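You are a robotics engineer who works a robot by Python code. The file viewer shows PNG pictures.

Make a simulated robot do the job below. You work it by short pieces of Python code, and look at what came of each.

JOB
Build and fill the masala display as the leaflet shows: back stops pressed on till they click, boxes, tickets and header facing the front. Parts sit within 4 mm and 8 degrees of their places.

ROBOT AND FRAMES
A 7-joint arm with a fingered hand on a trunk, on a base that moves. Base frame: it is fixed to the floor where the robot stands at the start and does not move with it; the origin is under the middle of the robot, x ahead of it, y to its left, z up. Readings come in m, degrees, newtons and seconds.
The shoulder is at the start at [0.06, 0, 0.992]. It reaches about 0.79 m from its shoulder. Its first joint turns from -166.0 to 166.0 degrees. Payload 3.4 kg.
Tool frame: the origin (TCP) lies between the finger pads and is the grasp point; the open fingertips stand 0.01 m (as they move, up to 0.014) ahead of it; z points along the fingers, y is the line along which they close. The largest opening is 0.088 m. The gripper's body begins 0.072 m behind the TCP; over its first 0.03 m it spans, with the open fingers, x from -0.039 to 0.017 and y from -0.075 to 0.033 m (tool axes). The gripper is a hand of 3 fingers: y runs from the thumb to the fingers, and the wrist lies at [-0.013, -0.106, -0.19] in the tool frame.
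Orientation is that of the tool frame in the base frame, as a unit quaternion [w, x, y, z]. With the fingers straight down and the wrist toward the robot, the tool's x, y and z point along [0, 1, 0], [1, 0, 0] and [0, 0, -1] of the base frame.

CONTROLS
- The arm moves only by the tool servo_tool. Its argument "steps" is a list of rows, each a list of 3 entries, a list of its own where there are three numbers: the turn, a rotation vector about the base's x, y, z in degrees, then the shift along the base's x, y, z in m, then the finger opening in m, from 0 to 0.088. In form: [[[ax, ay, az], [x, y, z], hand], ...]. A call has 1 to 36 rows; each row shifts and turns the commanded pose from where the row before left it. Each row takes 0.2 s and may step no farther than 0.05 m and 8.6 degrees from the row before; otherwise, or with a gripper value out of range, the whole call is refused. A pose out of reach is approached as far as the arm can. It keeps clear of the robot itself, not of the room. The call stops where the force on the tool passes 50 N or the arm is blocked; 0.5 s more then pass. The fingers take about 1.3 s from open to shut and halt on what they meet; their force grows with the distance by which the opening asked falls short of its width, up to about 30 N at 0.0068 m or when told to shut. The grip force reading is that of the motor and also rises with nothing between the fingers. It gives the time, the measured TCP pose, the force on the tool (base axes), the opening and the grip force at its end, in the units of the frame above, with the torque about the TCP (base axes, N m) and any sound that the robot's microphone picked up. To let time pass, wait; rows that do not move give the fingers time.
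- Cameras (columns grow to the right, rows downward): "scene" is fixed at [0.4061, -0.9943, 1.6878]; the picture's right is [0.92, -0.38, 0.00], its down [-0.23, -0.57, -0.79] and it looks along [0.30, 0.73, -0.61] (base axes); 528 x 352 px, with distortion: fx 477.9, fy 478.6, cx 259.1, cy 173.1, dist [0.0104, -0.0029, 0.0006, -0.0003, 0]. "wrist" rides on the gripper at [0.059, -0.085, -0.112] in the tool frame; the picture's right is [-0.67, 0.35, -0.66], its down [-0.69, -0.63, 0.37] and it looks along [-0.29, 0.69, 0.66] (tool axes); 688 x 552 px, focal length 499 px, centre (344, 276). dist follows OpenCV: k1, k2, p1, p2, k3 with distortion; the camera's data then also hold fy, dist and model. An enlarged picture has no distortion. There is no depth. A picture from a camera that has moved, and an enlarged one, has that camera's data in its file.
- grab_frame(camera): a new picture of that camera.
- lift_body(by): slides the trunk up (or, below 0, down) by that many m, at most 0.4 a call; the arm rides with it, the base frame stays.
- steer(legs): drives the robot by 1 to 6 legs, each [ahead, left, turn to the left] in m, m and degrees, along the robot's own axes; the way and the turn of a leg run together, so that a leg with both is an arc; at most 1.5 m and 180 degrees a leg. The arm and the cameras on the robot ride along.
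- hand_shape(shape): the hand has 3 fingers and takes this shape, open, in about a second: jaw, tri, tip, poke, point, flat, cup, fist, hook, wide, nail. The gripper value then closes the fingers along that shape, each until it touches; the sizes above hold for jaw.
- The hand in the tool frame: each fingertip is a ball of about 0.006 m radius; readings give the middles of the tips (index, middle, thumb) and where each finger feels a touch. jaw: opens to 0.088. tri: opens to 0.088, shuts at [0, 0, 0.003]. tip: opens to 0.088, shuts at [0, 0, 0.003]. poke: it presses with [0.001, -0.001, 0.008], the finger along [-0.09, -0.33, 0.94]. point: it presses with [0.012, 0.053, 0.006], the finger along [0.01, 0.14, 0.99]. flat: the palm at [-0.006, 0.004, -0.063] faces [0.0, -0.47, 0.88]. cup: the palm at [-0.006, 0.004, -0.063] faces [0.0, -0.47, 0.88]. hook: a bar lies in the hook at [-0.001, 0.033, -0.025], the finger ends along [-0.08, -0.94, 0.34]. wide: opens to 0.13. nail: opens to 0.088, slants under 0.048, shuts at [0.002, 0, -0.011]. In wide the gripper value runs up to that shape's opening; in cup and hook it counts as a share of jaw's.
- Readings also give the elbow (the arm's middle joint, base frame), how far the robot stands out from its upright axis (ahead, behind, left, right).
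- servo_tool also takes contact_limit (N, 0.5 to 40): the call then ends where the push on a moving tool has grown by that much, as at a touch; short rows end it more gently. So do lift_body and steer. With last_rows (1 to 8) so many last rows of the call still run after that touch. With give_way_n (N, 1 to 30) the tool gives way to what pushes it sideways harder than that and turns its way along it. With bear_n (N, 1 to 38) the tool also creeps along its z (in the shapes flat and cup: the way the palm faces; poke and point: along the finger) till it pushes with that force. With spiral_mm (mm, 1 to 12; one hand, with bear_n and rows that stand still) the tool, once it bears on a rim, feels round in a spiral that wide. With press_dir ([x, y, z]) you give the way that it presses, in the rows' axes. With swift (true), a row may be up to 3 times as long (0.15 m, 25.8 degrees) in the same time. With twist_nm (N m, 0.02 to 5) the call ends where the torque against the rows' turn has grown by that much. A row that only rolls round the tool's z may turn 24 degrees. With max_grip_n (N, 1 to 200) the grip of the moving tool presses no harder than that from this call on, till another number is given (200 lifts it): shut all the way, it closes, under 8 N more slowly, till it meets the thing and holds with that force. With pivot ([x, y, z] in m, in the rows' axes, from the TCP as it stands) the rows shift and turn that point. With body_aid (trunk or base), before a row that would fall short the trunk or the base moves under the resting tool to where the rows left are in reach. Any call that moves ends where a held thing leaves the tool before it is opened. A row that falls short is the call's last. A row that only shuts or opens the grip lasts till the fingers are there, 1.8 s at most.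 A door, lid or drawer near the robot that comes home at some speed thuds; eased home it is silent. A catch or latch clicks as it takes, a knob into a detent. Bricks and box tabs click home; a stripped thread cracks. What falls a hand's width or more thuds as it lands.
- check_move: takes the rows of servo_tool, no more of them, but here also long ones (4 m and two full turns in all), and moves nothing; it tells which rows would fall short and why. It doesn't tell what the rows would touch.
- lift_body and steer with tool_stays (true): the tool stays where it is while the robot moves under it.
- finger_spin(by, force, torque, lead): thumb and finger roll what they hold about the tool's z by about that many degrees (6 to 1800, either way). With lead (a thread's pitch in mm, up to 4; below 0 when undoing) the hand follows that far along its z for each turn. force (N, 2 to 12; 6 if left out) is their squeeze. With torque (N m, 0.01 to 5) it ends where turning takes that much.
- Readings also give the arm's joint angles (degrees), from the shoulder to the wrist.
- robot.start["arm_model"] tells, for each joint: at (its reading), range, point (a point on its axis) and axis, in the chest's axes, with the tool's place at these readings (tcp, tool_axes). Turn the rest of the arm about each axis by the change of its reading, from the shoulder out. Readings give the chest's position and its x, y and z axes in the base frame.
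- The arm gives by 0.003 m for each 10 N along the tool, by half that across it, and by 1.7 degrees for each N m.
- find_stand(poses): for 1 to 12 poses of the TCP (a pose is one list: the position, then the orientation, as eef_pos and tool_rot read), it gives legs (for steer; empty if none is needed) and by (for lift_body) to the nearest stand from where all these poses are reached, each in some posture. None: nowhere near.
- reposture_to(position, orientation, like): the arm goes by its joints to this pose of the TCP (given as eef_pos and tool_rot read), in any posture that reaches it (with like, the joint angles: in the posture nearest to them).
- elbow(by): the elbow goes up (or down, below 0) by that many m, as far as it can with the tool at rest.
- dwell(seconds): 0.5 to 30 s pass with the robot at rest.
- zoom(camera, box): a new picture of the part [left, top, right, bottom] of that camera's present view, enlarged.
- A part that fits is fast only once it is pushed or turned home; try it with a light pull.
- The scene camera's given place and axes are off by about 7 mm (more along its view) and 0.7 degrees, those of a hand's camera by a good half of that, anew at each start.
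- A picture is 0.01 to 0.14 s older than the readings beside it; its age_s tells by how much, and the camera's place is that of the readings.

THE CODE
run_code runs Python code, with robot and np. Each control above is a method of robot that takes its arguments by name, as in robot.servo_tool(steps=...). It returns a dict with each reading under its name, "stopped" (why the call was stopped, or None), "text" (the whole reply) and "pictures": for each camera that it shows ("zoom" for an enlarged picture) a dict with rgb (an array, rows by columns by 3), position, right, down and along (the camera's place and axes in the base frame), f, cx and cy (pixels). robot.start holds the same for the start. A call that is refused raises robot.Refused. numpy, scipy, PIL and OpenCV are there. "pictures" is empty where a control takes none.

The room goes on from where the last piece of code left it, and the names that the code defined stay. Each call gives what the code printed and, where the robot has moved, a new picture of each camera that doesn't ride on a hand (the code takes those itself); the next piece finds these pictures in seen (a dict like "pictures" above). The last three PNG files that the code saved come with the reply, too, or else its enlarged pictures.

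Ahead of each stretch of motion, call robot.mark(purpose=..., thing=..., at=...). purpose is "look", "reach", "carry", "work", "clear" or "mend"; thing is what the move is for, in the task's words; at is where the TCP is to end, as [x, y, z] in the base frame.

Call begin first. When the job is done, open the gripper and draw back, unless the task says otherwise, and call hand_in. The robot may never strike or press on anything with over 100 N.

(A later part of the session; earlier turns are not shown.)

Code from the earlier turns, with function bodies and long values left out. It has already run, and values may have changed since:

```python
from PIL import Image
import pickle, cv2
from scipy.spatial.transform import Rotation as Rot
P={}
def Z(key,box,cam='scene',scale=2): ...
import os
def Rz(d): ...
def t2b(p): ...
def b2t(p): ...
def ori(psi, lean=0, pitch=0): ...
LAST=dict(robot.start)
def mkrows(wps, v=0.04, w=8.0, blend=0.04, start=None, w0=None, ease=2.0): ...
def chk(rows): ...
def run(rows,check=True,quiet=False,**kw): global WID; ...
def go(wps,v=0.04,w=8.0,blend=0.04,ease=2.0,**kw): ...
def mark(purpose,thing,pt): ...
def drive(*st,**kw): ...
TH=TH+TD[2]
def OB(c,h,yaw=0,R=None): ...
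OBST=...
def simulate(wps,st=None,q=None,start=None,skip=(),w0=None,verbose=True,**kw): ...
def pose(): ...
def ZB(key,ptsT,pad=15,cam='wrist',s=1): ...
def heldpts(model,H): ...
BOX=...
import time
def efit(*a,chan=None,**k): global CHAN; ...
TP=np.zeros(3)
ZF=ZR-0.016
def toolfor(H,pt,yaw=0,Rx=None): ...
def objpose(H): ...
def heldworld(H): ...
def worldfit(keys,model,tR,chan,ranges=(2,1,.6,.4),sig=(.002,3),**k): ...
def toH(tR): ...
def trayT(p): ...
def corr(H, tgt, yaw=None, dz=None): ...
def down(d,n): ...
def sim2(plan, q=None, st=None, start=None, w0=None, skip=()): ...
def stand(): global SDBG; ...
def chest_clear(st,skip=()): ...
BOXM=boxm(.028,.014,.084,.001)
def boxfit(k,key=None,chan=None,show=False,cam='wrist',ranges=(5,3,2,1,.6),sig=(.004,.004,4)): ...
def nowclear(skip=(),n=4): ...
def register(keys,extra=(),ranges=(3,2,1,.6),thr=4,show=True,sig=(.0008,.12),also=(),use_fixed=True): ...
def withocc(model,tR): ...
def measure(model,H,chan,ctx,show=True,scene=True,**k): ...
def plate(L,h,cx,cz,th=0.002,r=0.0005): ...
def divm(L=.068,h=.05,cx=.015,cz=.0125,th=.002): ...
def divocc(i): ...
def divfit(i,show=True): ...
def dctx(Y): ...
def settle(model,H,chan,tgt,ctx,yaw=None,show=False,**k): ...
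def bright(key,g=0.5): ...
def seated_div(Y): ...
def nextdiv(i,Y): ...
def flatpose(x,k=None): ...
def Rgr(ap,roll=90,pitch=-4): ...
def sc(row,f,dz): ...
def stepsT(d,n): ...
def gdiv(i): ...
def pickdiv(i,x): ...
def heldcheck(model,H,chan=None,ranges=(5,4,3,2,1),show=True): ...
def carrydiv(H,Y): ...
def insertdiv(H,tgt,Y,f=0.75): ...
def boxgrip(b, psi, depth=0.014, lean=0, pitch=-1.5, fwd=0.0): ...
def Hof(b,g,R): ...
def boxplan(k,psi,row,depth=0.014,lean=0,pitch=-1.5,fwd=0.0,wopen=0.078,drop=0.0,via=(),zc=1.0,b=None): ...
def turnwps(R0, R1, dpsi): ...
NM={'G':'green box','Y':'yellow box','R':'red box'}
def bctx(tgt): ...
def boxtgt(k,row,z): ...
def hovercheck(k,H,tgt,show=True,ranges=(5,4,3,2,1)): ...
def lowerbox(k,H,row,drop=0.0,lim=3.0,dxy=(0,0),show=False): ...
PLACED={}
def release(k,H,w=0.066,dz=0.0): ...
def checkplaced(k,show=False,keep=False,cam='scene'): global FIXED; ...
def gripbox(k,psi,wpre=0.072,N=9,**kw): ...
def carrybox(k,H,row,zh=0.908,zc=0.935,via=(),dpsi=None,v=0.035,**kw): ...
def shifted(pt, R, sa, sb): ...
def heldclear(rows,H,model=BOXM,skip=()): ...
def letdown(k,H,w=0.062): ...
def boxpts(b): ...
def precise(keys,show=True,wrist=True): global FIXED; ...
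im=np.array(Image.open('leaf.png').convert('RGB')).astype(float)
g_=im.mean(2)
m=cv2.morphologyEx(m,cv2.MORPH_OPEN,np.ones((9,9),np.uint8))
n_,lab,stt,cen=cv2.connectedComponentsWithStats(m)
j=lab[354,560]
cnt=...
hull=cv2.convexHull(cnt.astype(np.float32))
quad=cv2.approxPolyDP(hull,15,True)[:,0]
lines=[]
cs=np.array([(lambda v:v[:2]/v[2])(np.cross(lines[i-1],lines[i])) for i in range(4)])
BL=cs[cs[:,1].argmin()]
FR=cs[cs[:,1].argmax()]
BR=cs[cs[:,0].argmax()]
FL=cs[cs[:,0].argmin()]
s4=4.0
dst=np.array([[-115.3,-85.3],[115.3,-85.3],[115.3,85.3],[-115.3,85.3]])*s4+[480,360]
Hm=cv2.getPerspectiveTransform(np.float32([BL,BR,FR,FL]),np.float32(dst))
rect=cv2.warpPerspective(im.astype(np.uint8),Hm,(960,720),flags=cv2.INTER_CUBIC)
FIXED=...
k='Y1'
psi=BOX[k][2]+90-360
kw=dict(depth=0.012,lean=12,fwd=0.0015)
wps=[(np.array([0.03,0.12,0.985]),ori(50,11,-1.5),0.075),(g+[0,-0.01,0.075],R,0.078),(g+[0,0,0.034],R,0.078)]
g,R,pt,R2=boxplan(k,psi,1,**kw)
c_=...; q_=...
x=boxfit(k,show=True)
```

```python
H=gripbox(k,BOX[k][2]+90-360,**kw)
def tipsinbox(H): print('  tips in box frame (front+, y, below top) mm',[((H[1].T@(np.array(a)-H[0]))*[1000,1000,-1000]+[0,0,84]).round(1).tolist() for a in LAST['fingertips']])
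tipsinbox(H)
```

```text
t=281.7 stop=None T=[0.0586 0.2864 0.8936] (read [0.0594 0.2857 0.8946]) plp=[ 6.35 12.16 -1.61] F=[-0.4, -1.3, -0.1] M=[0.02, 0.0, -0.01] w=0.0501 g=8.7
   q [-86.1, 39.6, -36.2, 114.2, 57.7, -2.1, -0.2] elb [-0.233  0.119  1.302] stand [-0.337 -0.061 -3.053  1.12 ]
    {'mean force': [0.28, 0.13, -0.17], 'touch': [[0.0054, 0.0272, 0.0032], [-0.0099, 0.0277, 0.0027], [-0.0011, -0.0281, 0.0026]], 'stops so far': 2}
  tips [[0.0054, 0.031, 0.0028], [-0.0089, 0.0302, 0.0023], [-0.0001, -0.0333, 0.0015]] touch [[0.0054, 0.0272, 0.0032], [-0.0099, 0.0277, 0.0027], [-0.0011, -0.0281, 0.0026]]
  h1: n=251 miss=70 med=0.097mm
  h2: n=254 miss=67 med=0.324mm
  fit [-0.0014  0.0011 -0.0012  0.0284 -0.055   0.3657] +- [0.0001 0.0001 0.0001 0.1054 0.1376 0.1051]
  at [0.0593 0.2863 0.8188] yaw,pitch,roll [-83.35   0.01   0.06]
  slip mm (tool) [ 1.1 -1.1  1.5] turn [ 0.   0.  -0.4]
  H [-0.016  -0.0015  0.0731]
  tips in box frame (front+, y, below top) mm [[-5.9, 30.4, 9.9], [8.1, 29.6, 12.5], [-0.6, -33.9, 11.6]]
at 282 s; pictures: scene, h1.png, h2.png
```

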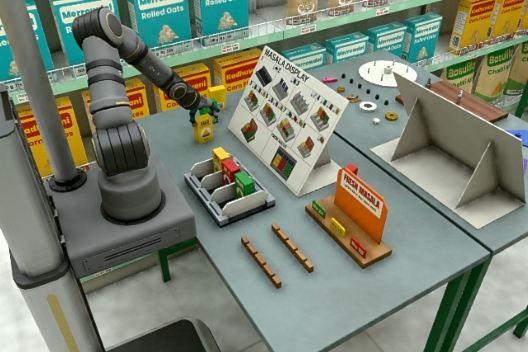

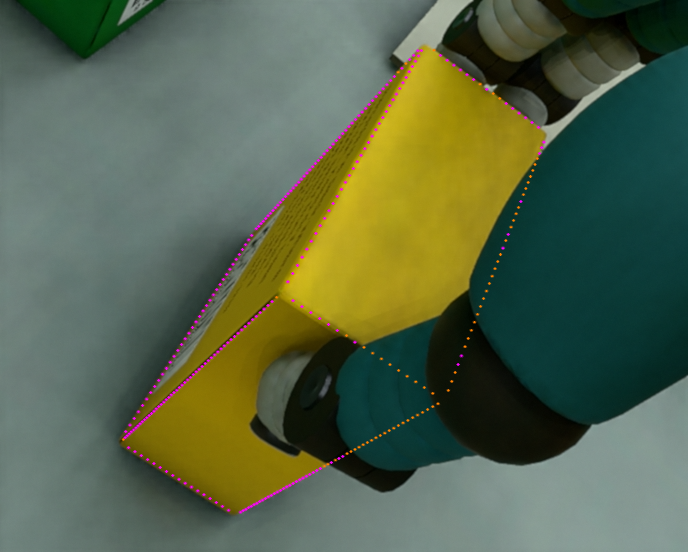

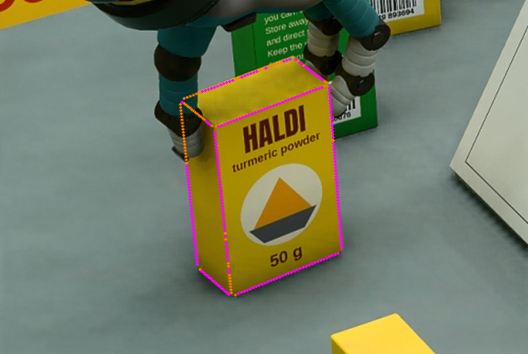

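```python
def carrybox(k,H,row,zh=0.925,zc=0.94,via=(),off=0.004,v=0.035,dry=False,**kw):
    tgt=boxtgt(k,row,zh)-[off,0,0]; pt,R2=toolfor(H,tgt,180+TP[2]); p,R=pose(); p=b2t(p); z=pt[2]-zh+zc
    wps=[(np.r_[p[:2],max(z-0.02,p[2])],None,0)]+[(np.r_[a[:2],a[2] if len(a)>2 else z],b,0) for a,b in via]+[(np.r_[pt[:2],z],R2,0),(pt,R2,0)]
    simulate([(a,b,0.054) for a,b,c in wps],w0=0.054,skip=['table'],blend=0.03)
    rows=mkrows(wps,v=v,blend=0.03,ease=2.5); heldclear(rows,H,skip=['table'])
    ok,t=chk(rows+down(zh-ZF,2)); print(ok,'' if ok else t)
    if dry or not ok: return H
    mark('carry',NM[k[0]],pt-[-off,0,zh-ZF])
    run(rows,**kw); print('  touch',LAST.get('touch'))
    return hovercheck(k,H,tgt)
H=carrybox(k,H,1)
```

```text
17 rows; q [-125.   82.  -98.  126.   40.   79.   92.] margin 21 elb [-0.38  0.17  1.16] [(0.056, 'fingers', 'G2'), (0.075, 'thumb', 'pY2'), (0.076, 'fingers', 'pR1'), (0.077, 'fingers', 'pY2'), (0.08, 'upper', 'chest'), (0.084, 'fingers', 'leaflet')]
held [(0.011, 'pY2'), (0.013, 'pR1'), (0.036, 'stopL'), (0.044, 'div0.033'), (0.044, 'div0.099'), (0.046, 'stopM')]
True 
t=286.8 stop=None T=[-0.0173  0.0649  0.9994] (read [-0.0168  0.0658  0.9991]) plp=[-90.65  12.08  -1.67] F=[0.1, -0.2, -0.7] M=[0.04, 0.03, 0.02] w=0.0499 g=8.8
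   q [-120.7, 26.9, -75.7, 125.7, -10.7, 66.2, 139.7] elb [-0.308  0.063  1.349] stand [-0.337 -0.061 -3.053  1.12 ]
    {'touch': [[0.0049, 0.0265, 0.0018], [-0.0096, 0.0269, 0.0035], [-0.0003, -0.0295, 0.0027]], 'stops so far': 2}
  touch [[0.0049, 0.0265, 0.0018], [-0.0096, 0.0269, 0.0035], [-0.0003, -0.0295, 0.0027]]
  reg h4: n=990 med=0.125mm  reg h1: n=335 med=0.143mm dv [-0.1019  0.5349  0.1598] [ 0.0048 -0.0298  0.0074]
  h1: n=251 miss=70 med=0.095mm
  h2: n=239 miss=82 med=0.159mm
  fit [ 0.0024  0.002   0.0001  0.6317 -1.6503 -0.2579] +- [0.0001 0.0001 0.0001 0.1323 0.0767 0.1061]
  at [-0.0149  0.0658  0.9247] yaw,pitch,roll [179.39   1.65  -0.26]
err [ 3.57 -0.7  -0.29] yaw -0.61 pitch,roll [ 1.65 -0.26] slip [ 2.7 -1.6  0.4]
at 287 s; pictures: scene, h4.png, h1.png, h2.png
```

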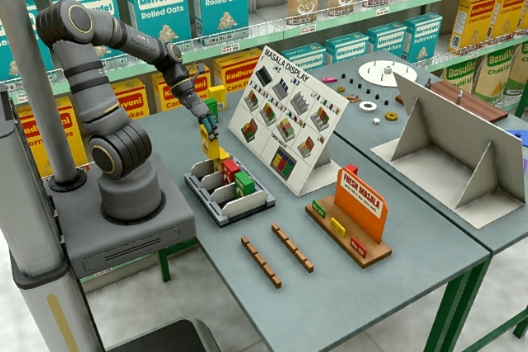

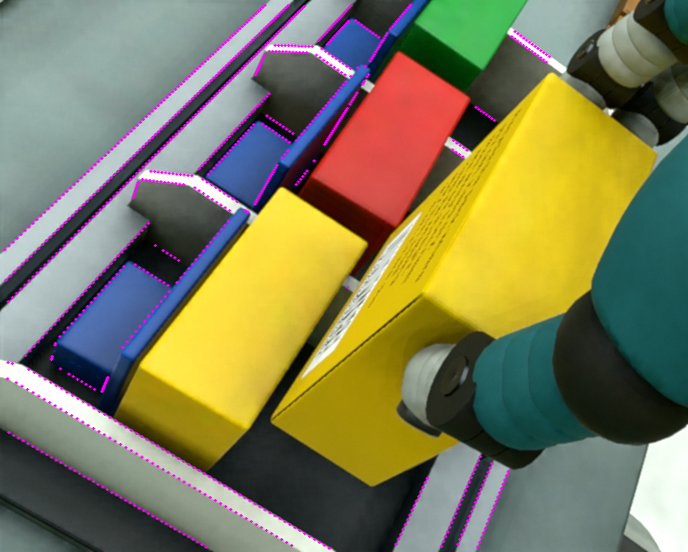

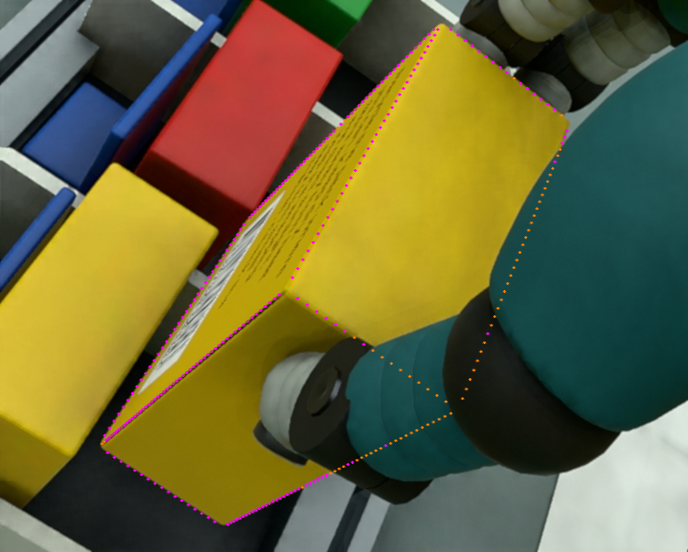

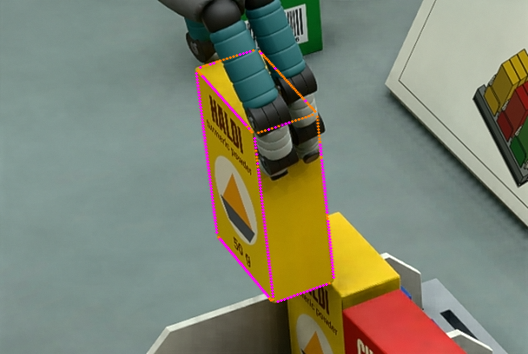

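```python
def lowerbox(k,H,row,drop=0.0,lim=3.0,dxy=(0,0),off=0.0,show=False,extra=0.0015):
    o,_=objpose(H); tg=boxtgt(k,row,ZF+drop)+[dxy[0],dxy[1],0]
    D=o[2]-tg[2]+(extra if drop==0 else 0)
    rows=[sc(corr(H,tg-[off,0,0],yaw=180+TP[2],dz=0),0.9,-0.002)]; D-=0.002
    if off: 
        rows+=down(D-0.012,int(np.ceil((D-0.012)/0.005)))+stepsT([off,0,-0.009],3)+down(0.003,1)
    else: rows+=down(D,int(np.ceil(D/0.005)))
    run(rows,contact_limit=lim)
    H=hovercheck(k,H,tg,show=show,ranges=(3,2,1)); os.remove('h1.png'); tipsinbox(H); return H
H=lowerbox(k,H,1,off=0.0035,dxy=(-0.0005,0))
```

```text
t=291.8 stop=stopped in row 22: the force on the tool changed by as much as was asked; the commanded pose now lies on the row's line, as far along as the tool got T=[-0.016   0.0676  0.91  ] (read [-0.0156  0.0665  0.9106]) plp=[-90.01  10.33  -1.49] F=[-0.8, -0.2, -1.0] M=[-0.01, 0.01, -0.02] w=0.0506 g=9.4
   q [-104.0, 39.8, -56.9, 126.0, -0.7, 52.8, 138.3] elb [-0.284  0.122  1.307] stand [-0.337 -0.061 -3.053  1.118]
    {'touch': [[0.0046, 0.0272, 0.0043], [-0.0083, 0.0269, 0.0027], [0.0002, -0.0286, 0.0022]], 'stops so far': 2, 'stopped in row 22': "the force on the tool changed by as much as was asked; the commanded pose now lies on the row's line, as far along as the tool got"}
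  reg h4: n=684 med=0.129mm  reg h1: n=174 med=0.156mm dv [0.8044 0.2275 1.0688] [ 0.1247 -0.0531  0.0146]
  h1: n=109 miss=56 med=0.109mm
  h2: n=132 miss=79 med=0.188mm
  fit [-0.002  -0.0045 -0.003  -2.7611  1.0057  0.0072] +- [0.0003 0.001  0.0002 0.7421 0.202  0.1936]
  at [-0.0186  0.0645  0.8323] yaw,pitch,roll [179.94  -1.51   2.12]
err [-3.62 -1.94  1.18] yaw -0.06 pitch,roll [-1.51  2.12] slip [-3.2  4.1  2.6]
  tips in box frame (front+, y, below top) mm [[-6.0, 31.2, 8.8], [6.7, 31.1, 10.6], [-0.8, -33.5, 7.3]]
at 292 s; pictures: scene, h4.png, h2.png
```

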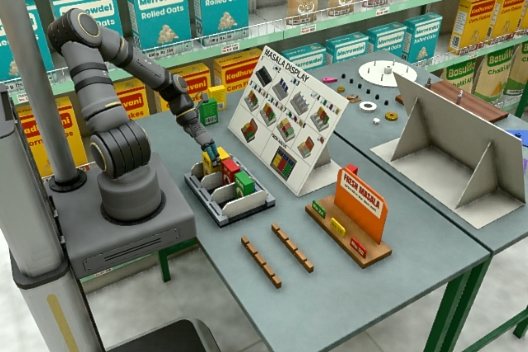

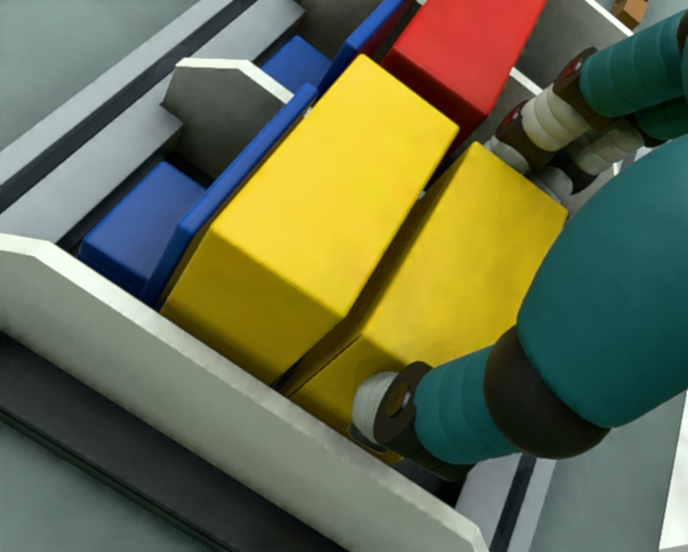

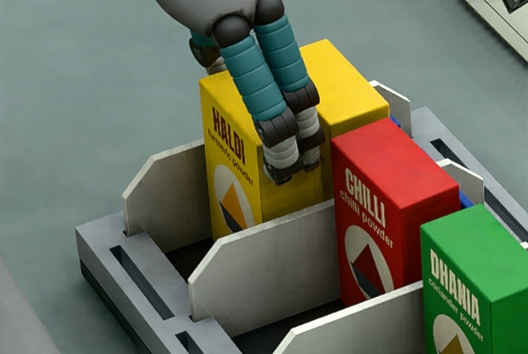

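```python
tg=boxtgt(k,1,ZF)
H2=measure(BOXM,H,None,bctx(tg),ranges=(2,1.5,1),show=True); print(objpose(H2)); tipsinbox(H2)
print(LAST['text'])
```

```text
reg h4: n=705 med=0.140mm  reg h1: n=167 med=0.141mm dv [0.684  0.3132 1.0423] [ 0.148  -0.0223  0.0231]
  h1: n=114 miss=55 med=0.120mm
  h2: n=130 miss=74 med=0.099mm
  fit [-0.0001 -0.0005 -0.0002 -0.4583  0.0563 -0.0612] +- [0.0003 0.0007 0.0002 0.5422 0.1906 0.1782]
  at [-0.0188  0.064   0.832 ] yaw,pitch,roll [179.87  -1.64   2.56]
(array([-0.0188,  0.064 ,  0.832 ]), array([179.869 ,  -1.637 ,   2.5621]))
  tips in box frame (front+, y, below top) mm [[-6.0, 31.3, 8.8], [6.7, 31.2, 10.6], [-0.8, -33.4, 6.8]]
time_s: 291.8
eef_pos: [0.6746, 0.0623, 0.9106]
tool_rot: [0.005, 0.993, 0.079, 0.091]
contact_force: [-0.8, -0.2, -1.0]
moment: [-0.01, 0.01, -0.02]
width: 0.0506
grasp_force: 9.4
shape: jaw
fingertips: [[0.0048, 0.0314, 0.0034], [-0.008, 0.0313, 0.0025], [-0.0001, -0.0333, 0.0015]]
touch: [[0.0046, 0.0272, 0.0043], [-0.0083, 0.0269, 0.0027], [0.0002, -0.0286, 0.0022]]
joint angles: [-104.0, 39.8, -56.9, 126.0, -0.7, 52.8, 138.3]
elbow: [0.4006, 0.0763, 1.3066]
joints allow a turn about the tool's z of: [120.0, -10.0]
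trunk travel left (down, up): [-0.592, -0.002]
robot x, y, heading: [0.3774, -0.1145, 5.7]
stands out: [0.36, 0.276, 0.314, 0.281]
chest position: [0.3761, -0.1127, 1.1175]
chest axes: [[0.9949, 0.1013, 0.0007], [-0.1013, 0.9949, -0.0011], [-0.0008, 0.0011, 1.0]]
stops so far: 2
stopped in row 22: the force on the tool changed by as much as was asked; the commanded pose now lies on the row's line, as far along as the tool got
at 292 s; pictures: h4.png, h1.png, h2.png
```

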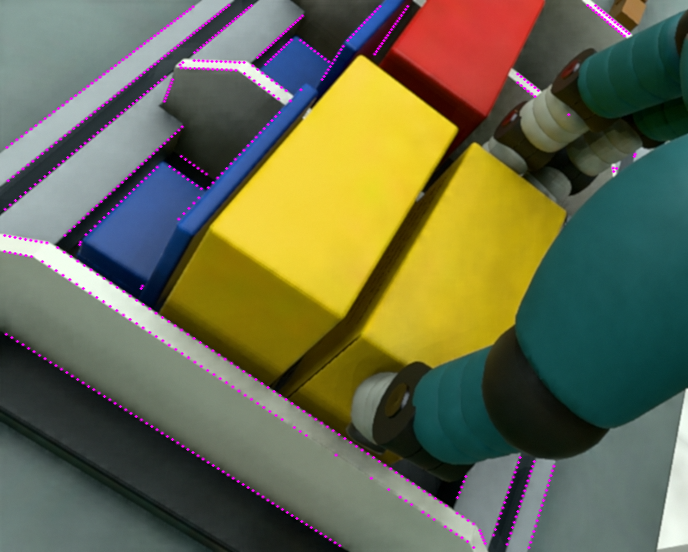

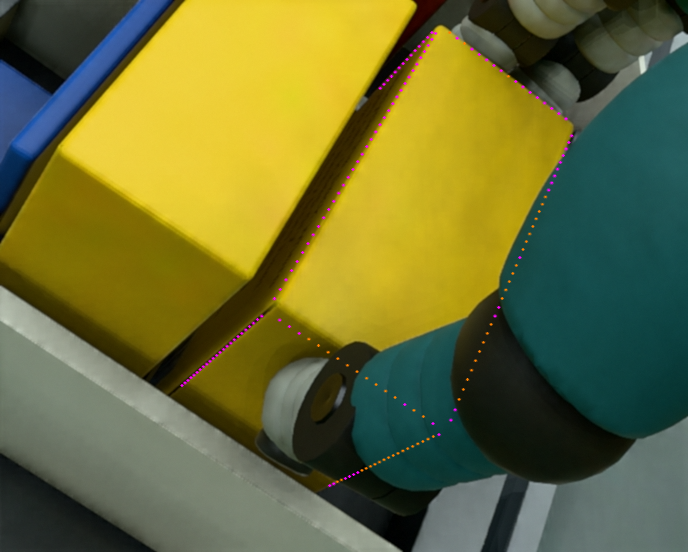

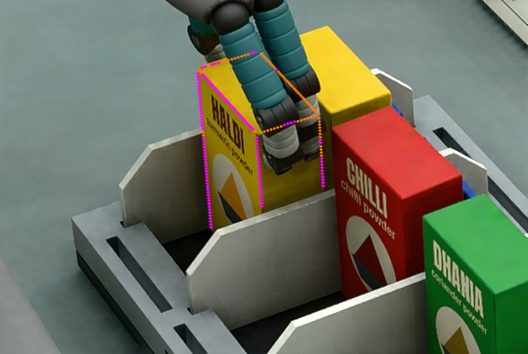

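```python
t,R=pose()
o0=b2t(t)+np.array([0.0005,0.001,-0.0745])
H3=toH((t2b(o0),Rz(TH+180)))
H3=measure(BOXM,H3,None,bctx(tg),ranges=(1.5,1,.6),show=True); print(objpose(H3)); tipsinbox(H3); os.remove('h4.png')
```

```text
reg h4: n=686 med=0.133mm  reg h1: n=174 med=0.159mm dv [0.8134 0.2019 1.0954] [ 0.1227 -0.0577  0.0095]
  h1: n=100 miss=63 med=0.086mm
  h2: n=116 miss=100 med=0.132mm
  fit [-0.0011  0.002  -0.0005  1.3206  0.5045 -0.3986] +- [0.0002 0.0007 0.0003 0.3362 0.1548 0.1301]
  at [-0.0163  0.0707  0.835 ] yaw,pitch,roll [179.61  -0.3   -1.38]
(array([-0.0163,  0.0707,  0.835 ]), array([179.605 ,  -0.3011,  -1.3813]))
  tips in box frame (front+, y, below top) mm [[-5.5, 32.8, 9.8], [7.2, 32.8, 11.2], [0.1, -31.8, 12.1]]
at 292 s; pictures: h1.png, h2.png
```

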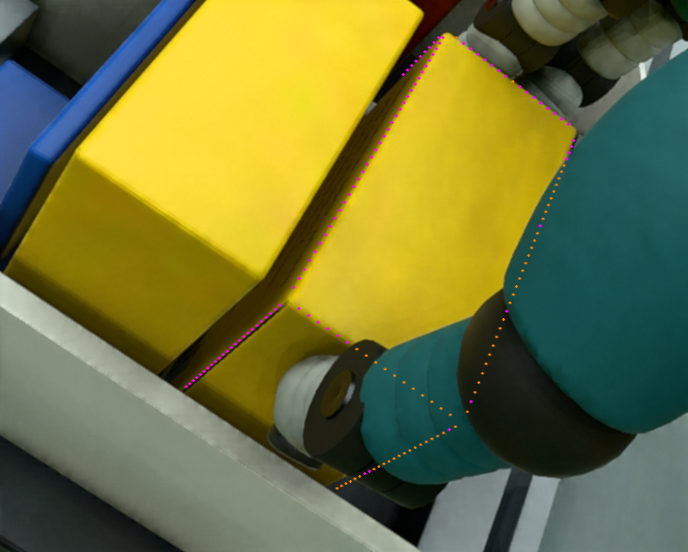

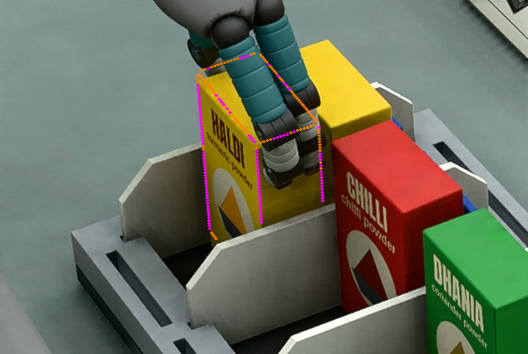

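```python
H=H3
run(stepsT([0.0005,-0.0012,-0.005],3),check=False,contact_limit=5)
H=measure(BOXM,H,None,bctx(tg),ranges=(1.5,1,.6),show=True); print(objpose(H)); tipsinbox(H); os.remove('h4.png')
checkplaced('R1')
```

```text
t=293.0 stop=stopped in row 3: the force on the tool changed by as much as was asked; the commanded pose now lies on the row's line, as far along as the tool got T=[-0.0166  0.0669  0.9094] (read [-0.0146  0.0673  0.9106]) plp=[-89.96  10.29  -1.4 ] F=[-0.3, -0.4, 0.1] M=[0.0, 0.04, 0.01] w=0.0506 g=9.1
   q [-103.6, 40.0, -56.7, 125.8, -0.6, 52.6, 138.1] elb [-0.285  0.119  1.305] stand [-0.337 -0.061 -3.053  1.118]
    {'touch': [[0.0047, 0.027, 0.0043], [-0.0099, 0.026, 0.0021], [0.0007, -0.0292, 0.0012]], 'stops so far': 2, 'stopped in row 3': "the force on the tool changed by as much as was asked; the commanded pose now lies on the row's line, as far along as the tool got"}
  reg h4: n=708 med=0.133mm  reg h1: n=200 med=0.146mm dv [-0.9807 -0.4515  0.393 ] [ 0.1855 -0.0294  0.0696]
  h1: n=37 miss=126 med=0.098mm
  h2: n=78 miss=105 med=0.093mm
  fit [0.0004 0.0016 0.0002 0.5848 0.1325 0.895 ] +- [0.0005 0.0005 0.0002 0.301  0.3564 0.2137]
  at [-0.0163  0.0717  0.8346] yaw,pitch,roll [-179.45   -0.38   -2.07]
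(array([-0.0163,  0.0717,  0.8346]), array([-179.4469,   -0.3775,   -2.0731]))
  tips in box frame (front+, y, below top) mm [[-3.1, 32.8, 10.2], [9.8, 32.6, 12.0], [-0.8, -30.0, 12.9]]
  pR1: n=182 miss=7 med=0.097mm
  fit [  0.0133   0.0043 182.604 ] +- [0.0001 0.0002 0.1712]
at 293 s; pictures: scene, h1.png, h2.png
```

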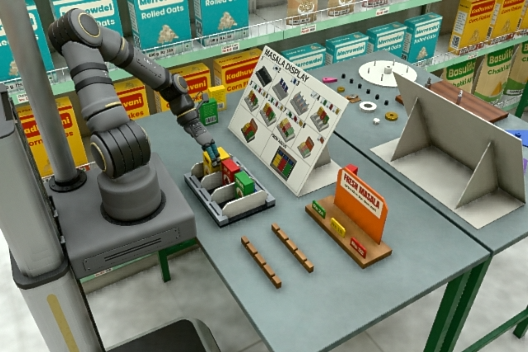

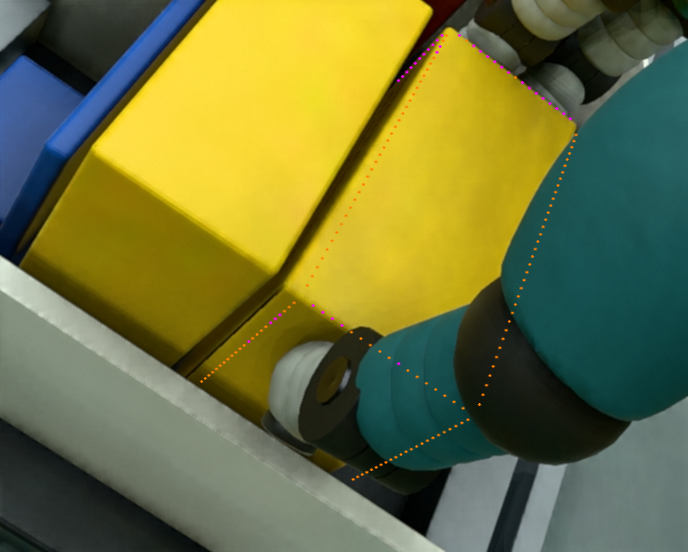

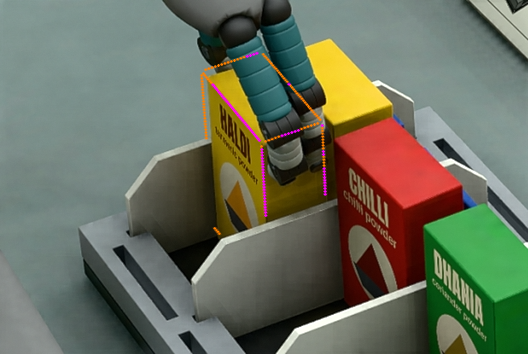

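```python
pts=heldpts(BOXM,H)
ZB('h1',pts,pad=25); ZB('h4',pts+bctx(tg),pad=20); ZB('h2',pts,pad=8,cam='scene')
register(['h4','h1'],extra=[(BOXM,*heldworld(H))],show=False,sig=(.0008,.05)); os.remove('h4.png')
for o0 in ([-0.0155,0.0675,0.8315],[-0.017,0.0675,0.8315],[-0.0155,0.068,0.835]):
    t0=(t2b(o0),Rz(TH+180)); print(o0)
    tR=worldfit(['h1','h2'],withocc(BOXM,t0),t0,None,ranges=(2,1.5,1,.6),show=o0[2]>0.833)
```

```text
reg h4: n=708 med=0.132mm  reg h1: n=247 med=0.134mm dv [-0.9742 -0.4253  0.3838] [ 0.1908 -0.0288  0.0773]
[-0.0155, 0.0675, 0.8315]
  h1: n=95 miss=65 med=0.075mm
  h2: n=131 miss=74 med=0.188mm
  fit [-0.0014 -0.0003  0.0006 -0.0686  1.5675 -1.5468] +- [0.0002 0.0005 0.0002 0.2789 0.1442 0.1591]
  at [-0.017   0.0674  0.8321] yaw,pitch,roll [178.46  -1.56  -0.15]
[-0.017, 0.0675, 0.8315]
  h1: n=105 miss=70 med=0.157mm
  h2: n=127 miss=77 med=0.150mm
  fit [-0.0011 -0.0036 -0.0015 -1.4118  2.161  -1.693 ] +- [0.0002 0.0006 0.0002 0.3446 0.1802 0.1558]
  at [-0.0187  0.0641  0.83  ] yaw,pitch,roll [178.28  -2.34   1.1 ]
[-0.0155, 0.068, 0.835]
  h1: n=99 miss=67 med=0.072mm
  h2: n=131 miss=79 med=0.191mm
  fit [-0.0013 -0.0008 -0.0029 -0.0503  1.5634 -1.5035] +- [0.0002 0.0004 0.0002 0.2712 0.1456 0.1539]
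  at [-0.017   0.0674  0.8321] yaw,pitch,roll [178.5   -1.56  -0.17]
at 293 s; pictures: h1.png, h2.png
```

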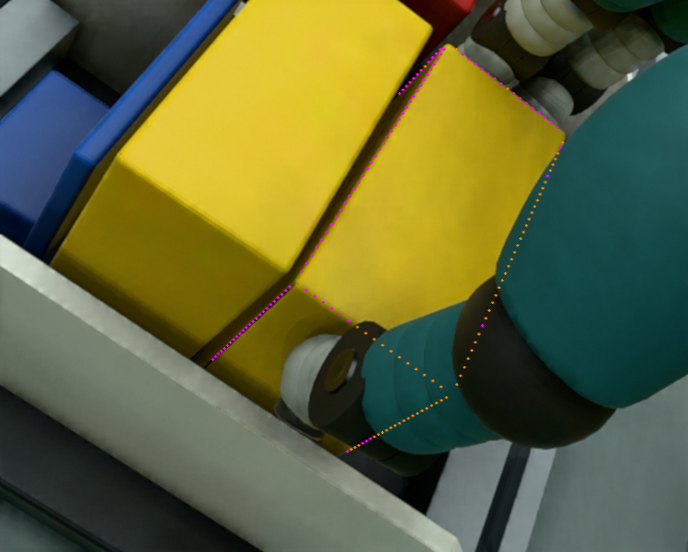

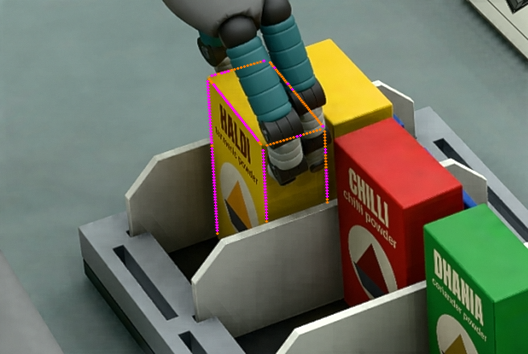

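```python
H=toH(tR); tg=trayT((-0.0138,0.066,0.834))
mark('carry',NM['Y'],b2t(pose()[0]))
rows=[[[0,0,0],[0,0,0.002],0],sc(corr(H,tg,yaw=180+TP[2],dz=0),1.0,0.0),[[0,0,0],[0,0,0],0]]
run(rows,check=False)
def refit(H,chan=None,ranges=(2,1.5,1,.6),show=True):
    H2=measure(BOXM,H,chan,bctx(objpose(H)[0]),ranges=ranges,show=show); os.remove('h4.png'); tipsinbox(H2); return H2
H=refit(H)
```

```text
t=293.9 stop=None T=[-0.0133  0.0667  0.9136] (read [-0.0143  0.0659  0.9135]) plp=[-88.4   12.14  -1.81] F=[0.7, -0.3, -0.4] M=[0.03, 0.0, 0.01] w=0.0506 g=8.8
   q [-106.2, 39.7, -58.2, 127.3, -2.2, 51.1, 139.4] elb [-0.289  0.12   1.306] stand [-0.337 -0.061 -3.053  1.118]
    {'touch': [[0.0032, 0.027, 0.0038], [-0.0093, 0.0265, 0.0036], [0.001, -0.0292, 0.0018]], 'stops so far': 2}
  reg h4: n=696 med=0.144mm  reg h1: n=204 med=0.133mm dv [0.9117 0.6739 1.8114] [0.1466 0.0089 0.0162]
  h1: n=72 miss=63 med=0.045mm
  h2: n=31 miss=156 med=0.285mm
  fit [-0.0011 -0.0014 -0.0006 -0.3745  0.7173  0.3813] +- [0.0004 0.0006 0.0003 0.3175 0.2718 0.2103]
  at [-0.0126  0.0655  0.8358] yaw,pitch,roll [-179.51   -0.47    0.46]
  tips in box frame (front+, y, below top) mm [[-3.5, 30.0, 8.4], [8.7, 30.2, 10.3], [1.4, -34.0, 8.3]]
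at 294 s; pictures: scene, h1.png, h2.png
```

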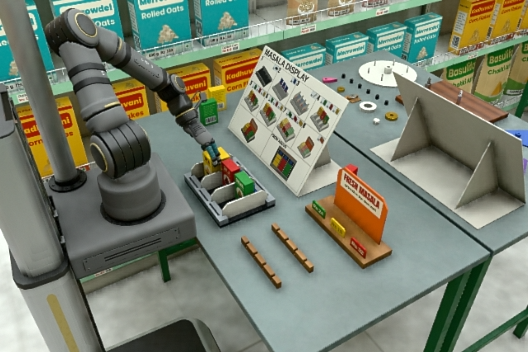

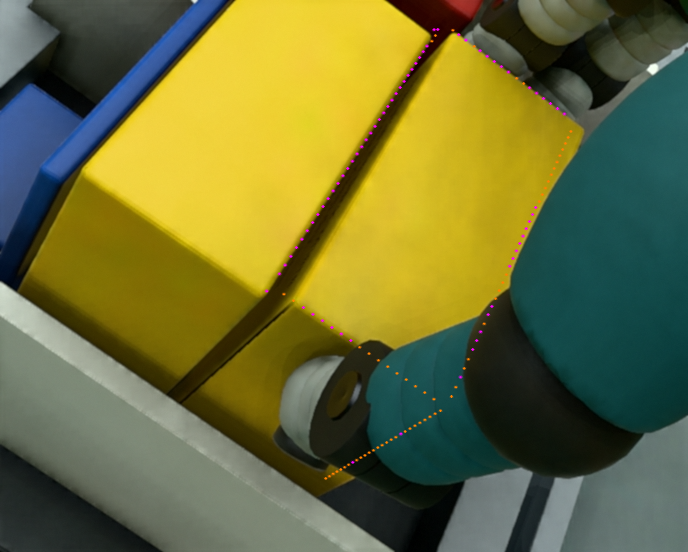

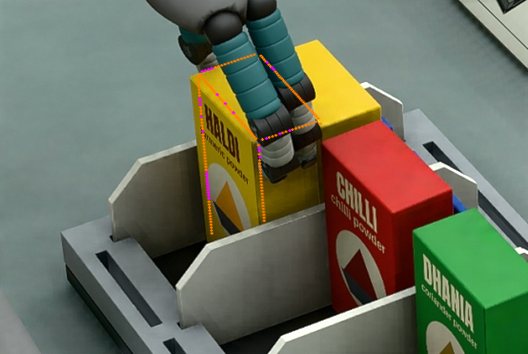

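```python
import io,contextlib,re
def bestfit(keys,model,tR0,chan,ranges=(2,1.5,1,.6),d=0.0016,show=True,starts=None):
    out=[]
    for off in (starts if starts is not None else [(0,0,0),(d,0,0),(-d,0,0),(0,d,0),(0,-d,0),(-d,d,0),(d,-d,0),(0,0,d),(0,0,-d)]):
        t0=(tR0[0]+Rz(TH)@np.array(off,float),tR0[1]); s=io.StringIO()
        try:
            with contextlib.redirect_stdout(s): tR=worldfit(keys,withocc(model,t0),t0,chan,ranges=ranges,show=False)
        except Exception as ex: continue
        m=re.findall(r'n=(\d+) miss=(\d+) med=([\d.]+)mm',s.getvalue())
        out.append((sum(int(a)*np.exp(-(float(c)/0.25)**2)/max(int(a)+int(b),1) for a,b,c in m),tR))
    out.sort(key=lambda a:-a[0]); print('  scores',[(round(a,2),(b2t(t[0])*1000).round(1).tolist()) for a,t in out[:4]])
    return worldfit(keys,withocc(model,out[0][1]),out[0][1],chan,ranges=(1,.6),show=show)
def measure2(model,H,chan,ctx,show=True,**k):
    pts=heldpts(model,H)
    ZB('h1',pts,pad=20); ZB('h4',pts+list(ctx),pad=20); ZB('h2',pts,pad=8,cam='scene')
    register(['h4','h1'],extra=[(model,*heldworld(H))],show=False,sig=(.0008,.05)); os.remove('h4.png')
    return toH(bestfit(['h1','h2'],model,heldworld(H),chan,show=show,**k))
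t0=time.time() if 'time' in globals() else None
H=measure2(BOXM,H,None,bctx(tg)); tipsinbox(H)
```

```text
reg h4: n=681 med=0.150mm  reg h1: n=216 med=0.141mm dv [0.8633 0.6734 1.7944] [0.1458 0.024  0.0154]
  scores [(np.float64(0.93), [-16.9, 61.0, 834.9]), (np.float64(0.83), [-16.9, 61.2, 833.6]), (np.float64(0.5), [-15.9, 67.4, 837.0]), (np.float64(0.46), [-14.2, 64.5, 835.5])]
  h1: n=103 miss=71 med=0.152mm
  h2: n=119 miss=81 med=0.127mm
  fit [ 0.0002  0.0003  0.      0.2103 -0.1197  0.1262] +- [0.0002 0.0006 0.0002 0.4787 0.1646 0.1828]
  at [-0.0166  0.0613  0.8349] yaw,pitch,roll [-179.21   -1.33    3.7 ]
  tips in box frame (front+, y, below top) mm [[-6.3, 30.2, 8.9], [5.8, 30.3, 11.0], [-1.8, -33.7, 5.3]]
at 294 s; pictures: h1.png, h2.png
```

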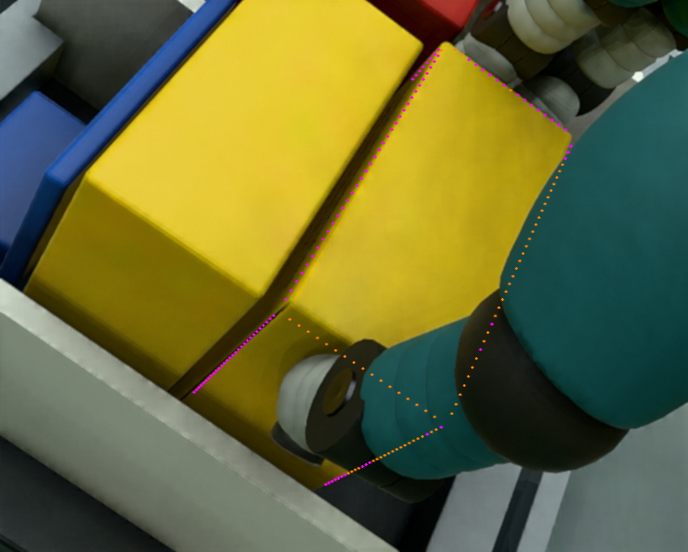

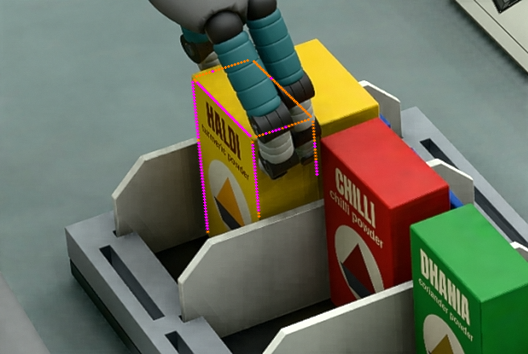

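```python
def upose(x,k=None): return t2b([x[0],x[1],x[3]]),Rz(TH+x[2])@Rot.from_euler('YX',[x[4],x[5]],degrees=True).as_matrix()
def bestbox(x0,chan=None,show=True,d=0.0015,keys=('h1','h2')):
    out=[]; sig=[.003,.0015,2,.002,1.5,.25]
    for off in [(0,0,0),(d,0,0),(-d,0,0),(0,0,d),(0,0,-d),(d,0,d),(-d,0,-d),(d,0,-d),(-d,0,d)]:
        x=np.array(x0,float)+[off[0],off[1],0,off[2],0,0]; s=io.StringIO()
        with contextlib.redirect_stdout(s): x=efit(list(keys),withocc(BOXM,upose(x)),upose,x,sig,ranges=(2,1.5,1,.6),chan=chan,show=False)
        m=re.findall(r'n=(\d+) miss=(\d+) med=([\d.]+)mm',s.getvalue())
        out.append((sum(int(a)*np.exp(-(float(c)/0.25)**2)/max(int(a)+int(b),1) for a,b,c in m),x))
    out.sort(key=lambda a:-a[0]); print('  scores',[(round(float(a),2),(x*[1e3,1e3,1,1e3,1,1]).round(1).tolist()) for a,x in out[:4]])
    return efit(list(keys),withocc(BOXM,upose(out[0][1])),upose,out[0][1],sig,ranges=(1,.6),chan=chan,show=show)
x=bestbox([-0.015,0.067,180,0.8355,0,0])
```

```text
scores [(1.03, [-16.0, 62.9, 181.3, 834.8, -0.9, 2.0]), (1.02, [-16.1, 62.5, 181.3, 834.9, -1.0, 2.6]), (1.01, [-16.0, 62.9, 181.3, 834.8, -0.9, 2.1]), (1.01, [-16.1, 62.4, 181.2, 834.9, -1.0, 2.7])]
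  h1: n=100 miss=71 med=0.149mm
  h2: n=113 miss=72 med=0.100mm
  fit [ -0.0167   0.0613 180.7136   0.8349  -1.349    3.6916] +- [0.0003 0.0006 0.1397 0.0002 0.2075 0.4423]
at 294 s; pictures: h1.png, h2.png
```

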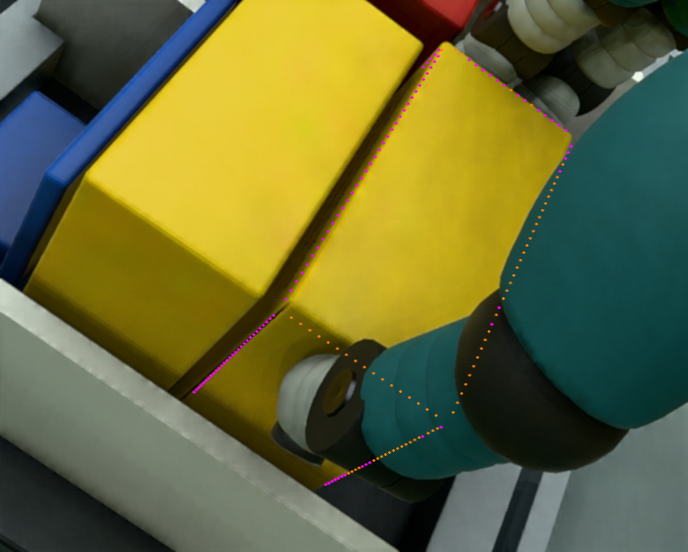

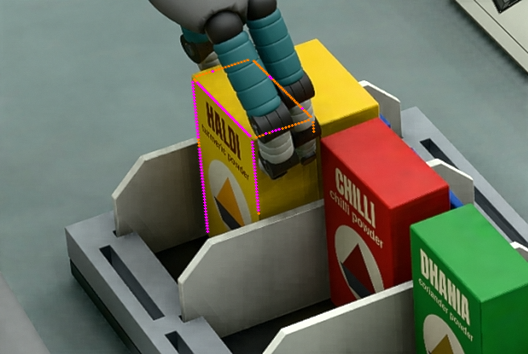

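```python
t,R=pose(); tp=np.array(LAST['fingertips']); mid=0.25*(tp[0]+tp[1])+0.5*tp[2]
Ym=b2t(t+R@mid)[1]; print('tips centre',b2t(t+R@mid),'dv',P['h1']['dv'][:3])
for Yf in (0.066,0.0675):
    up4=lambda x,k=None:upose([x[0],Yf,x[1],x[2],x[3],0])
    x4=efit(['h1','h2'],withocc(BOXM,up4([-0.015,180,0.835,0])),up4,np.array([-0.0152,180.3,0.8355,0]),[.003,2,.002,1.5],ranges=(1.5,1,.6),show=Yf<0.067)
```

```text
tips centre [-0.0139  0.068   0.911 ] dv [0.0009 0.0007 0.0018]
  h1: n=112 miss=57 med=0.130mm
  h2: n=131 miss=77 med=0.235mm
  fit [ -0.0149 181.2119   0.8355  -0.1779] +- [0.0002 0.168  0.0002 0.1752]
  h1: n=83 miss=80 med=0.049mm
  h2: n=130 miss=81 med=0.145mm
  fit [ -0.014  181.1335   0.8345   0.4724] +- [0.0001 0.123  0.0002 0.0963]
at 294 s; pictures: h1.png, h2.png
```

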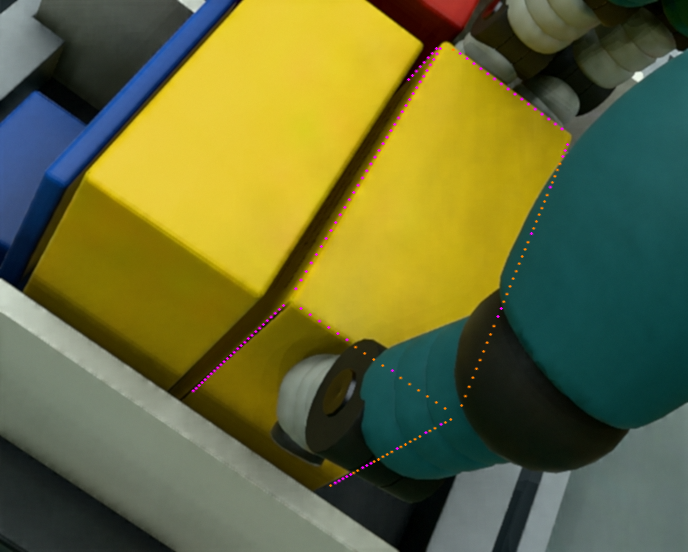

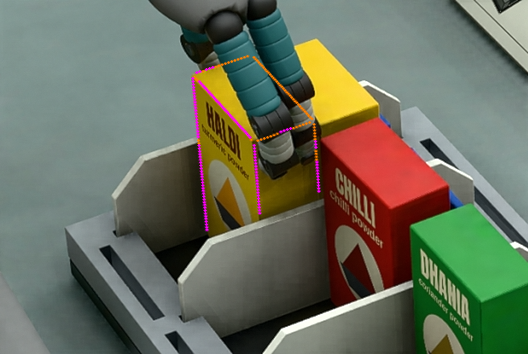

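```python
H=toH(upose([-0.0142,0.0668,181.1,0.835,0,0]))
run(stepsT([0.0004,0,-0.004],2),check=False,contact_limit=4)
release(k,H,0.064)
k='G2'; psi=BOX[k][2]-90; kw=dict(depth=0.012,lean=-4,fwd=0.002)
g,R,pt,R2=boxplan(k,psi,1,**kw); p=b2t(pose()[0])
wps=[(np.r_[p[0]-0.004,p[1],0.965],None,0.064),(g+[-0.01,-0.03,0.075],R,0.078),(g+[0,0,0.034],R,0.078)]
w2=[(g,R,0.078),(np.r_[g[:2],1.0],R,0.054),(np.array([0.03,0.14,1.015]),ori(45,-4,-1.5),0.054),(np.r_[pt[:2],1.015],R2,0.054),(pt,R2,0.054)]
simulate(wps+w2,skip=['table','G2','pY1'],blend=0.02)
print(chk(mkrows(wps+w2,blend=0.02))[1][:300])
```

```text
t=294.7 stop=None T=[-0.0124  0.0655  0.908 ] (read [-0.0136  0.0661  0.9087]) plp=[-88.35  12.18  -1.89] F=[-0.3, -0.7, 2.9] M=[0.01, 0.04, -0.02] w=0.0506 g=8.8
   q [-105.4, 40.5, -57.5, 127.1, -1.8, 50.4, 139.3] elb [-0.287  0.12   1.304] stand [-0.338 -0.061 -3.053  1.118]
    {'touch': [[0.0047, 0.0271, 0.003], [-0.0088, 0.0274, 0.0036], [0.0002, -0.0297, 0.0021]], 'stops so far': 2}
34 rows; q [ -90.  -53. -106.  136.  -21.   41.  -97.] margin 4 elb [-0.26 -0.28  1.27] [(-0.001, 'fingers', 'pR1'), (0.005, 'fingers', 'pG1'), (0.008, 'fingers', 'pY2'), (0.011, 'thumb', 'pY2'), (0.013, 'thumb', 'div-0.099'), (0.014, 'fingers', 'div-0.033')]
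every row is in reach
fingertips at the last pose, as now bent (base frame): [[0.683, -0.033, 0.901], [0.696, -0.031, 0.903], [0.699, -0.107, 0.902]]
at 296 s; pictures: scene
```

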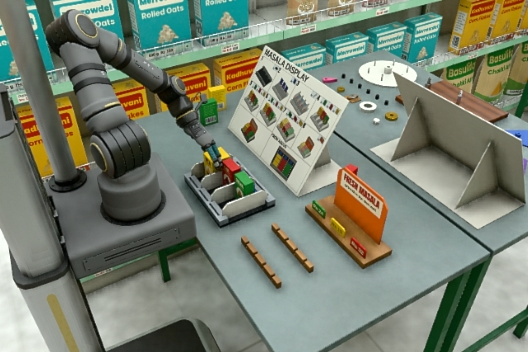

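```python
OBST.pop('chest',None)
SC=(-0.388,-0.02,-3)
a,Ra=shifted(g+[-0.005,-0.02,0.085],R,stand(),SC); print(a)
kw2=dict(depth=0.008,lean=0,drop=0.017)
g2,Rr,pt2,Rr2=boxplan('R2',16,1,**kw2)
plan=[('arm',[wps[0],(a,Ra,0.078)],['pY1']),('base',SC),('arm',[(g+[0,0,0.04],R,0.078),(g,R,0.078)],['G2']),('arm',w2[1:],['G2']),
 ('arm',[(np.r_[pt[:2],0.97],R2,0.064),(np.array([0.12,-0.17,1.04]),ori(40,0,-1.5),0.074),(np.r_[g2[:2],1.04],Rr,0.074),(g2,Rr,0.074)],['G2','R2']),
 ('arm',[(np.r_[g2[:2],1.06],Rr,0.054),(np.array([0.15,-0.16,1.06]),ori(45,0,-1.5),0.054),(np.r_[pt2[:2],1.02],Rr2,0.054),(pt2,Rr2,0.054)],['G2','R2'])]
_=sim2(plan,w0=0.064,skip=['table'])
```

```text
[0.1651 0.3157 0.9794]
15 rows; q [-70.  50. -29.  70. -15.  43.  60.] margin 19 elb [-0.18  0.13  1.26] [(-0.001, 'fingers', 'pR1'), (0.008, 'fingers', 'pY2'), (0.011, 'thumb', 'pY2'), (0.02, 'fingers', 'leaflet'), (0.024, 'thumb', 'div0.099'), (0.025, 'fingers', 'div0.033')]
drive -> [0.114 0.357 0.979] (0.02, 'fingers', 'leaflet') chest (0.073, 'tray') base 0.141
5 rows; q [-69.  64. -28.  62. -14.  39.  65.] margin 54 elb [-0.21  0.19  1.21] [(0.039, 'fingers', 'Y3'), (0.058, 'fingers', 'leaflet'), (0.069, 'palm', 'Y3'), (0.091, 'thumb', 'Y3'), (0.094, 'palm', 'leaflet'), (0.112, 'cam', 'shelf')]
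19 rows; q [  14.   27.  -10.  121.   48.   60. -153.] margin 15 elb [-0.19 -0.07  1.33] [(0.004, 'fingers', 'pR1'), (0.005, 'fingers', 'pG1'), (0.013, 'thumb', 'div-0.099'), (0.014, 'fingers', 'div-0.033'), (0.015, 'thumb', 'pG1'), (0.035, 'fingers', 'stopM')]
18 rows; q [  9.  65. -17.  54.  59.  41. -70.] margin 20 elb [-0.08 -0.08  1.2 ] [(0.002, 'wrist', 'header'), (0.005, 'fingers', 'pG1'), (0.005, 'fingers', 'pR1'), (0.007, 'palm', 'header'), (0.013, 'thumb', 'header'), (0.015, 'thumb', 'pG1')]
18 rows; q [   5.   22.   -8.  123.   49.   59. -140.] margin 24 elb [-0.2  -0.05  1.35] [(0.002, 'fingers', 'pY1'), (0.003, 'fingers', 'pR1'), (0.006, 'fingers', 'pY2'), (0.012, 'wrist', 'header'), (0.013, 'thumb', 'pR1'), (0.014, 'palm', 'header')]
at 296 s; pictures: none, as the robot has not moved
```

```python
mark('reach',NM['G'],g)
go([(np.r_[p[0]-0.005,p[1],0.965],None,0.064),(np.array([0.11,0.25,0.995]),Rz(0)@R,0.078)],blend=0.02); nowclear()
checkplaced('Y1',True); checkplaced('Y2'); checkplaced('R1')
drive(SC)
go([(g+[0,-0.005,0.075],R,0.078),(g+[0,0,0.034],R,0.078)],blend=0.02); nowclear()
x=boxfit(k,show=True); print(x)
```

```text
t=299.3 stop=None T=[0.1105 0.2507 0.9957] (read [0.1114 0.252  0.9955]) plp=[-1.1  -4.28 -1.35] F=[0.0, -0.3, -0.4] M=[0.0, -0.01, 0.02] w=0.0758 g=0.1
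   q [-81.4, 32.1, -37.0, 98.1, -22.3, 34.4, 65.7] elb [-0.226  0.091  1.322] stand [-0.337 -0.061 -3.053  1.117]
    {'stops so far': 2}
clear [(0.039, 'fingers', 'rib1'), (0.073, 'fingers', 'leaflet'), (0.103, 'palm', 'rib1'), (0.124, 'thumb', 'rib1')]
  pY1: n=137 miss=6 med=0.133mm
  fit [ -0.0128   0.0669 180.9812] +- [0.0001 0.0003 0.175 ]
  pY2: n=68 miss=3 med=0.116mm
  fit [  0.0163   0.0682 180.5545] +- [0.0001 0.0003 0.3776]
  pR1: n=152 miss=7 med=0.118mm
  fit [  0.0132   0.0042 182.5372] +- [0.0001 0.0002 0.1932]
t=300.6 stop=None T=[0.0598 0.2918 0.9949] (read [0.0589 0.2926 0.994 ]) plp=[-1.13 -4.18 -1.3 ] F=[0.5, 0.0, 0.4] M=[0.02, -0.02, -0.01] w=0.0758 g=0.0
   q [-81.5, 32.1, -37.0, 98.2, -22.4, 34.4, 65.9] elb [-0.275  0.131  1.324] stand [-0.388 -0.021 -2.924  1.118]
    {'stops so far': 2}
t=302.8 stop=None T=[0.1206 0.3772 0.929 ] (read [0.1205 0.3761 0.9287]) plp=[-0.86 -4.   -1.44] F=[-0.2, 0.0, 0.2] M=[-0.03, 0.0, 0.02] w=0.0758 g=0.0
   q [-68.1, 59.2, -27.7, 62.5, -14.0, 41.6, 62.9] elb [-0.213  0.186  1.226] stand [-0.387 -0.021 -2.924  1.118]
    {'stops so far': 2}
clear [(0.019, 'thumb', 'G2'), (0.021, 'fingers', 'G2'), (0.047, 'fingers', 'Y3'), (0.065, 'fingers', 'leaflet')]
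  bG2: n=288 miss=33 med=0.067mm
  fit [ 0.1204  0.3737 88.2462] +- [0.0001 0.     0.0884]
[ 0.1204  0.3737 88.2462]
at 303 s; pictures: scene, pY1.png, bG2.png
```

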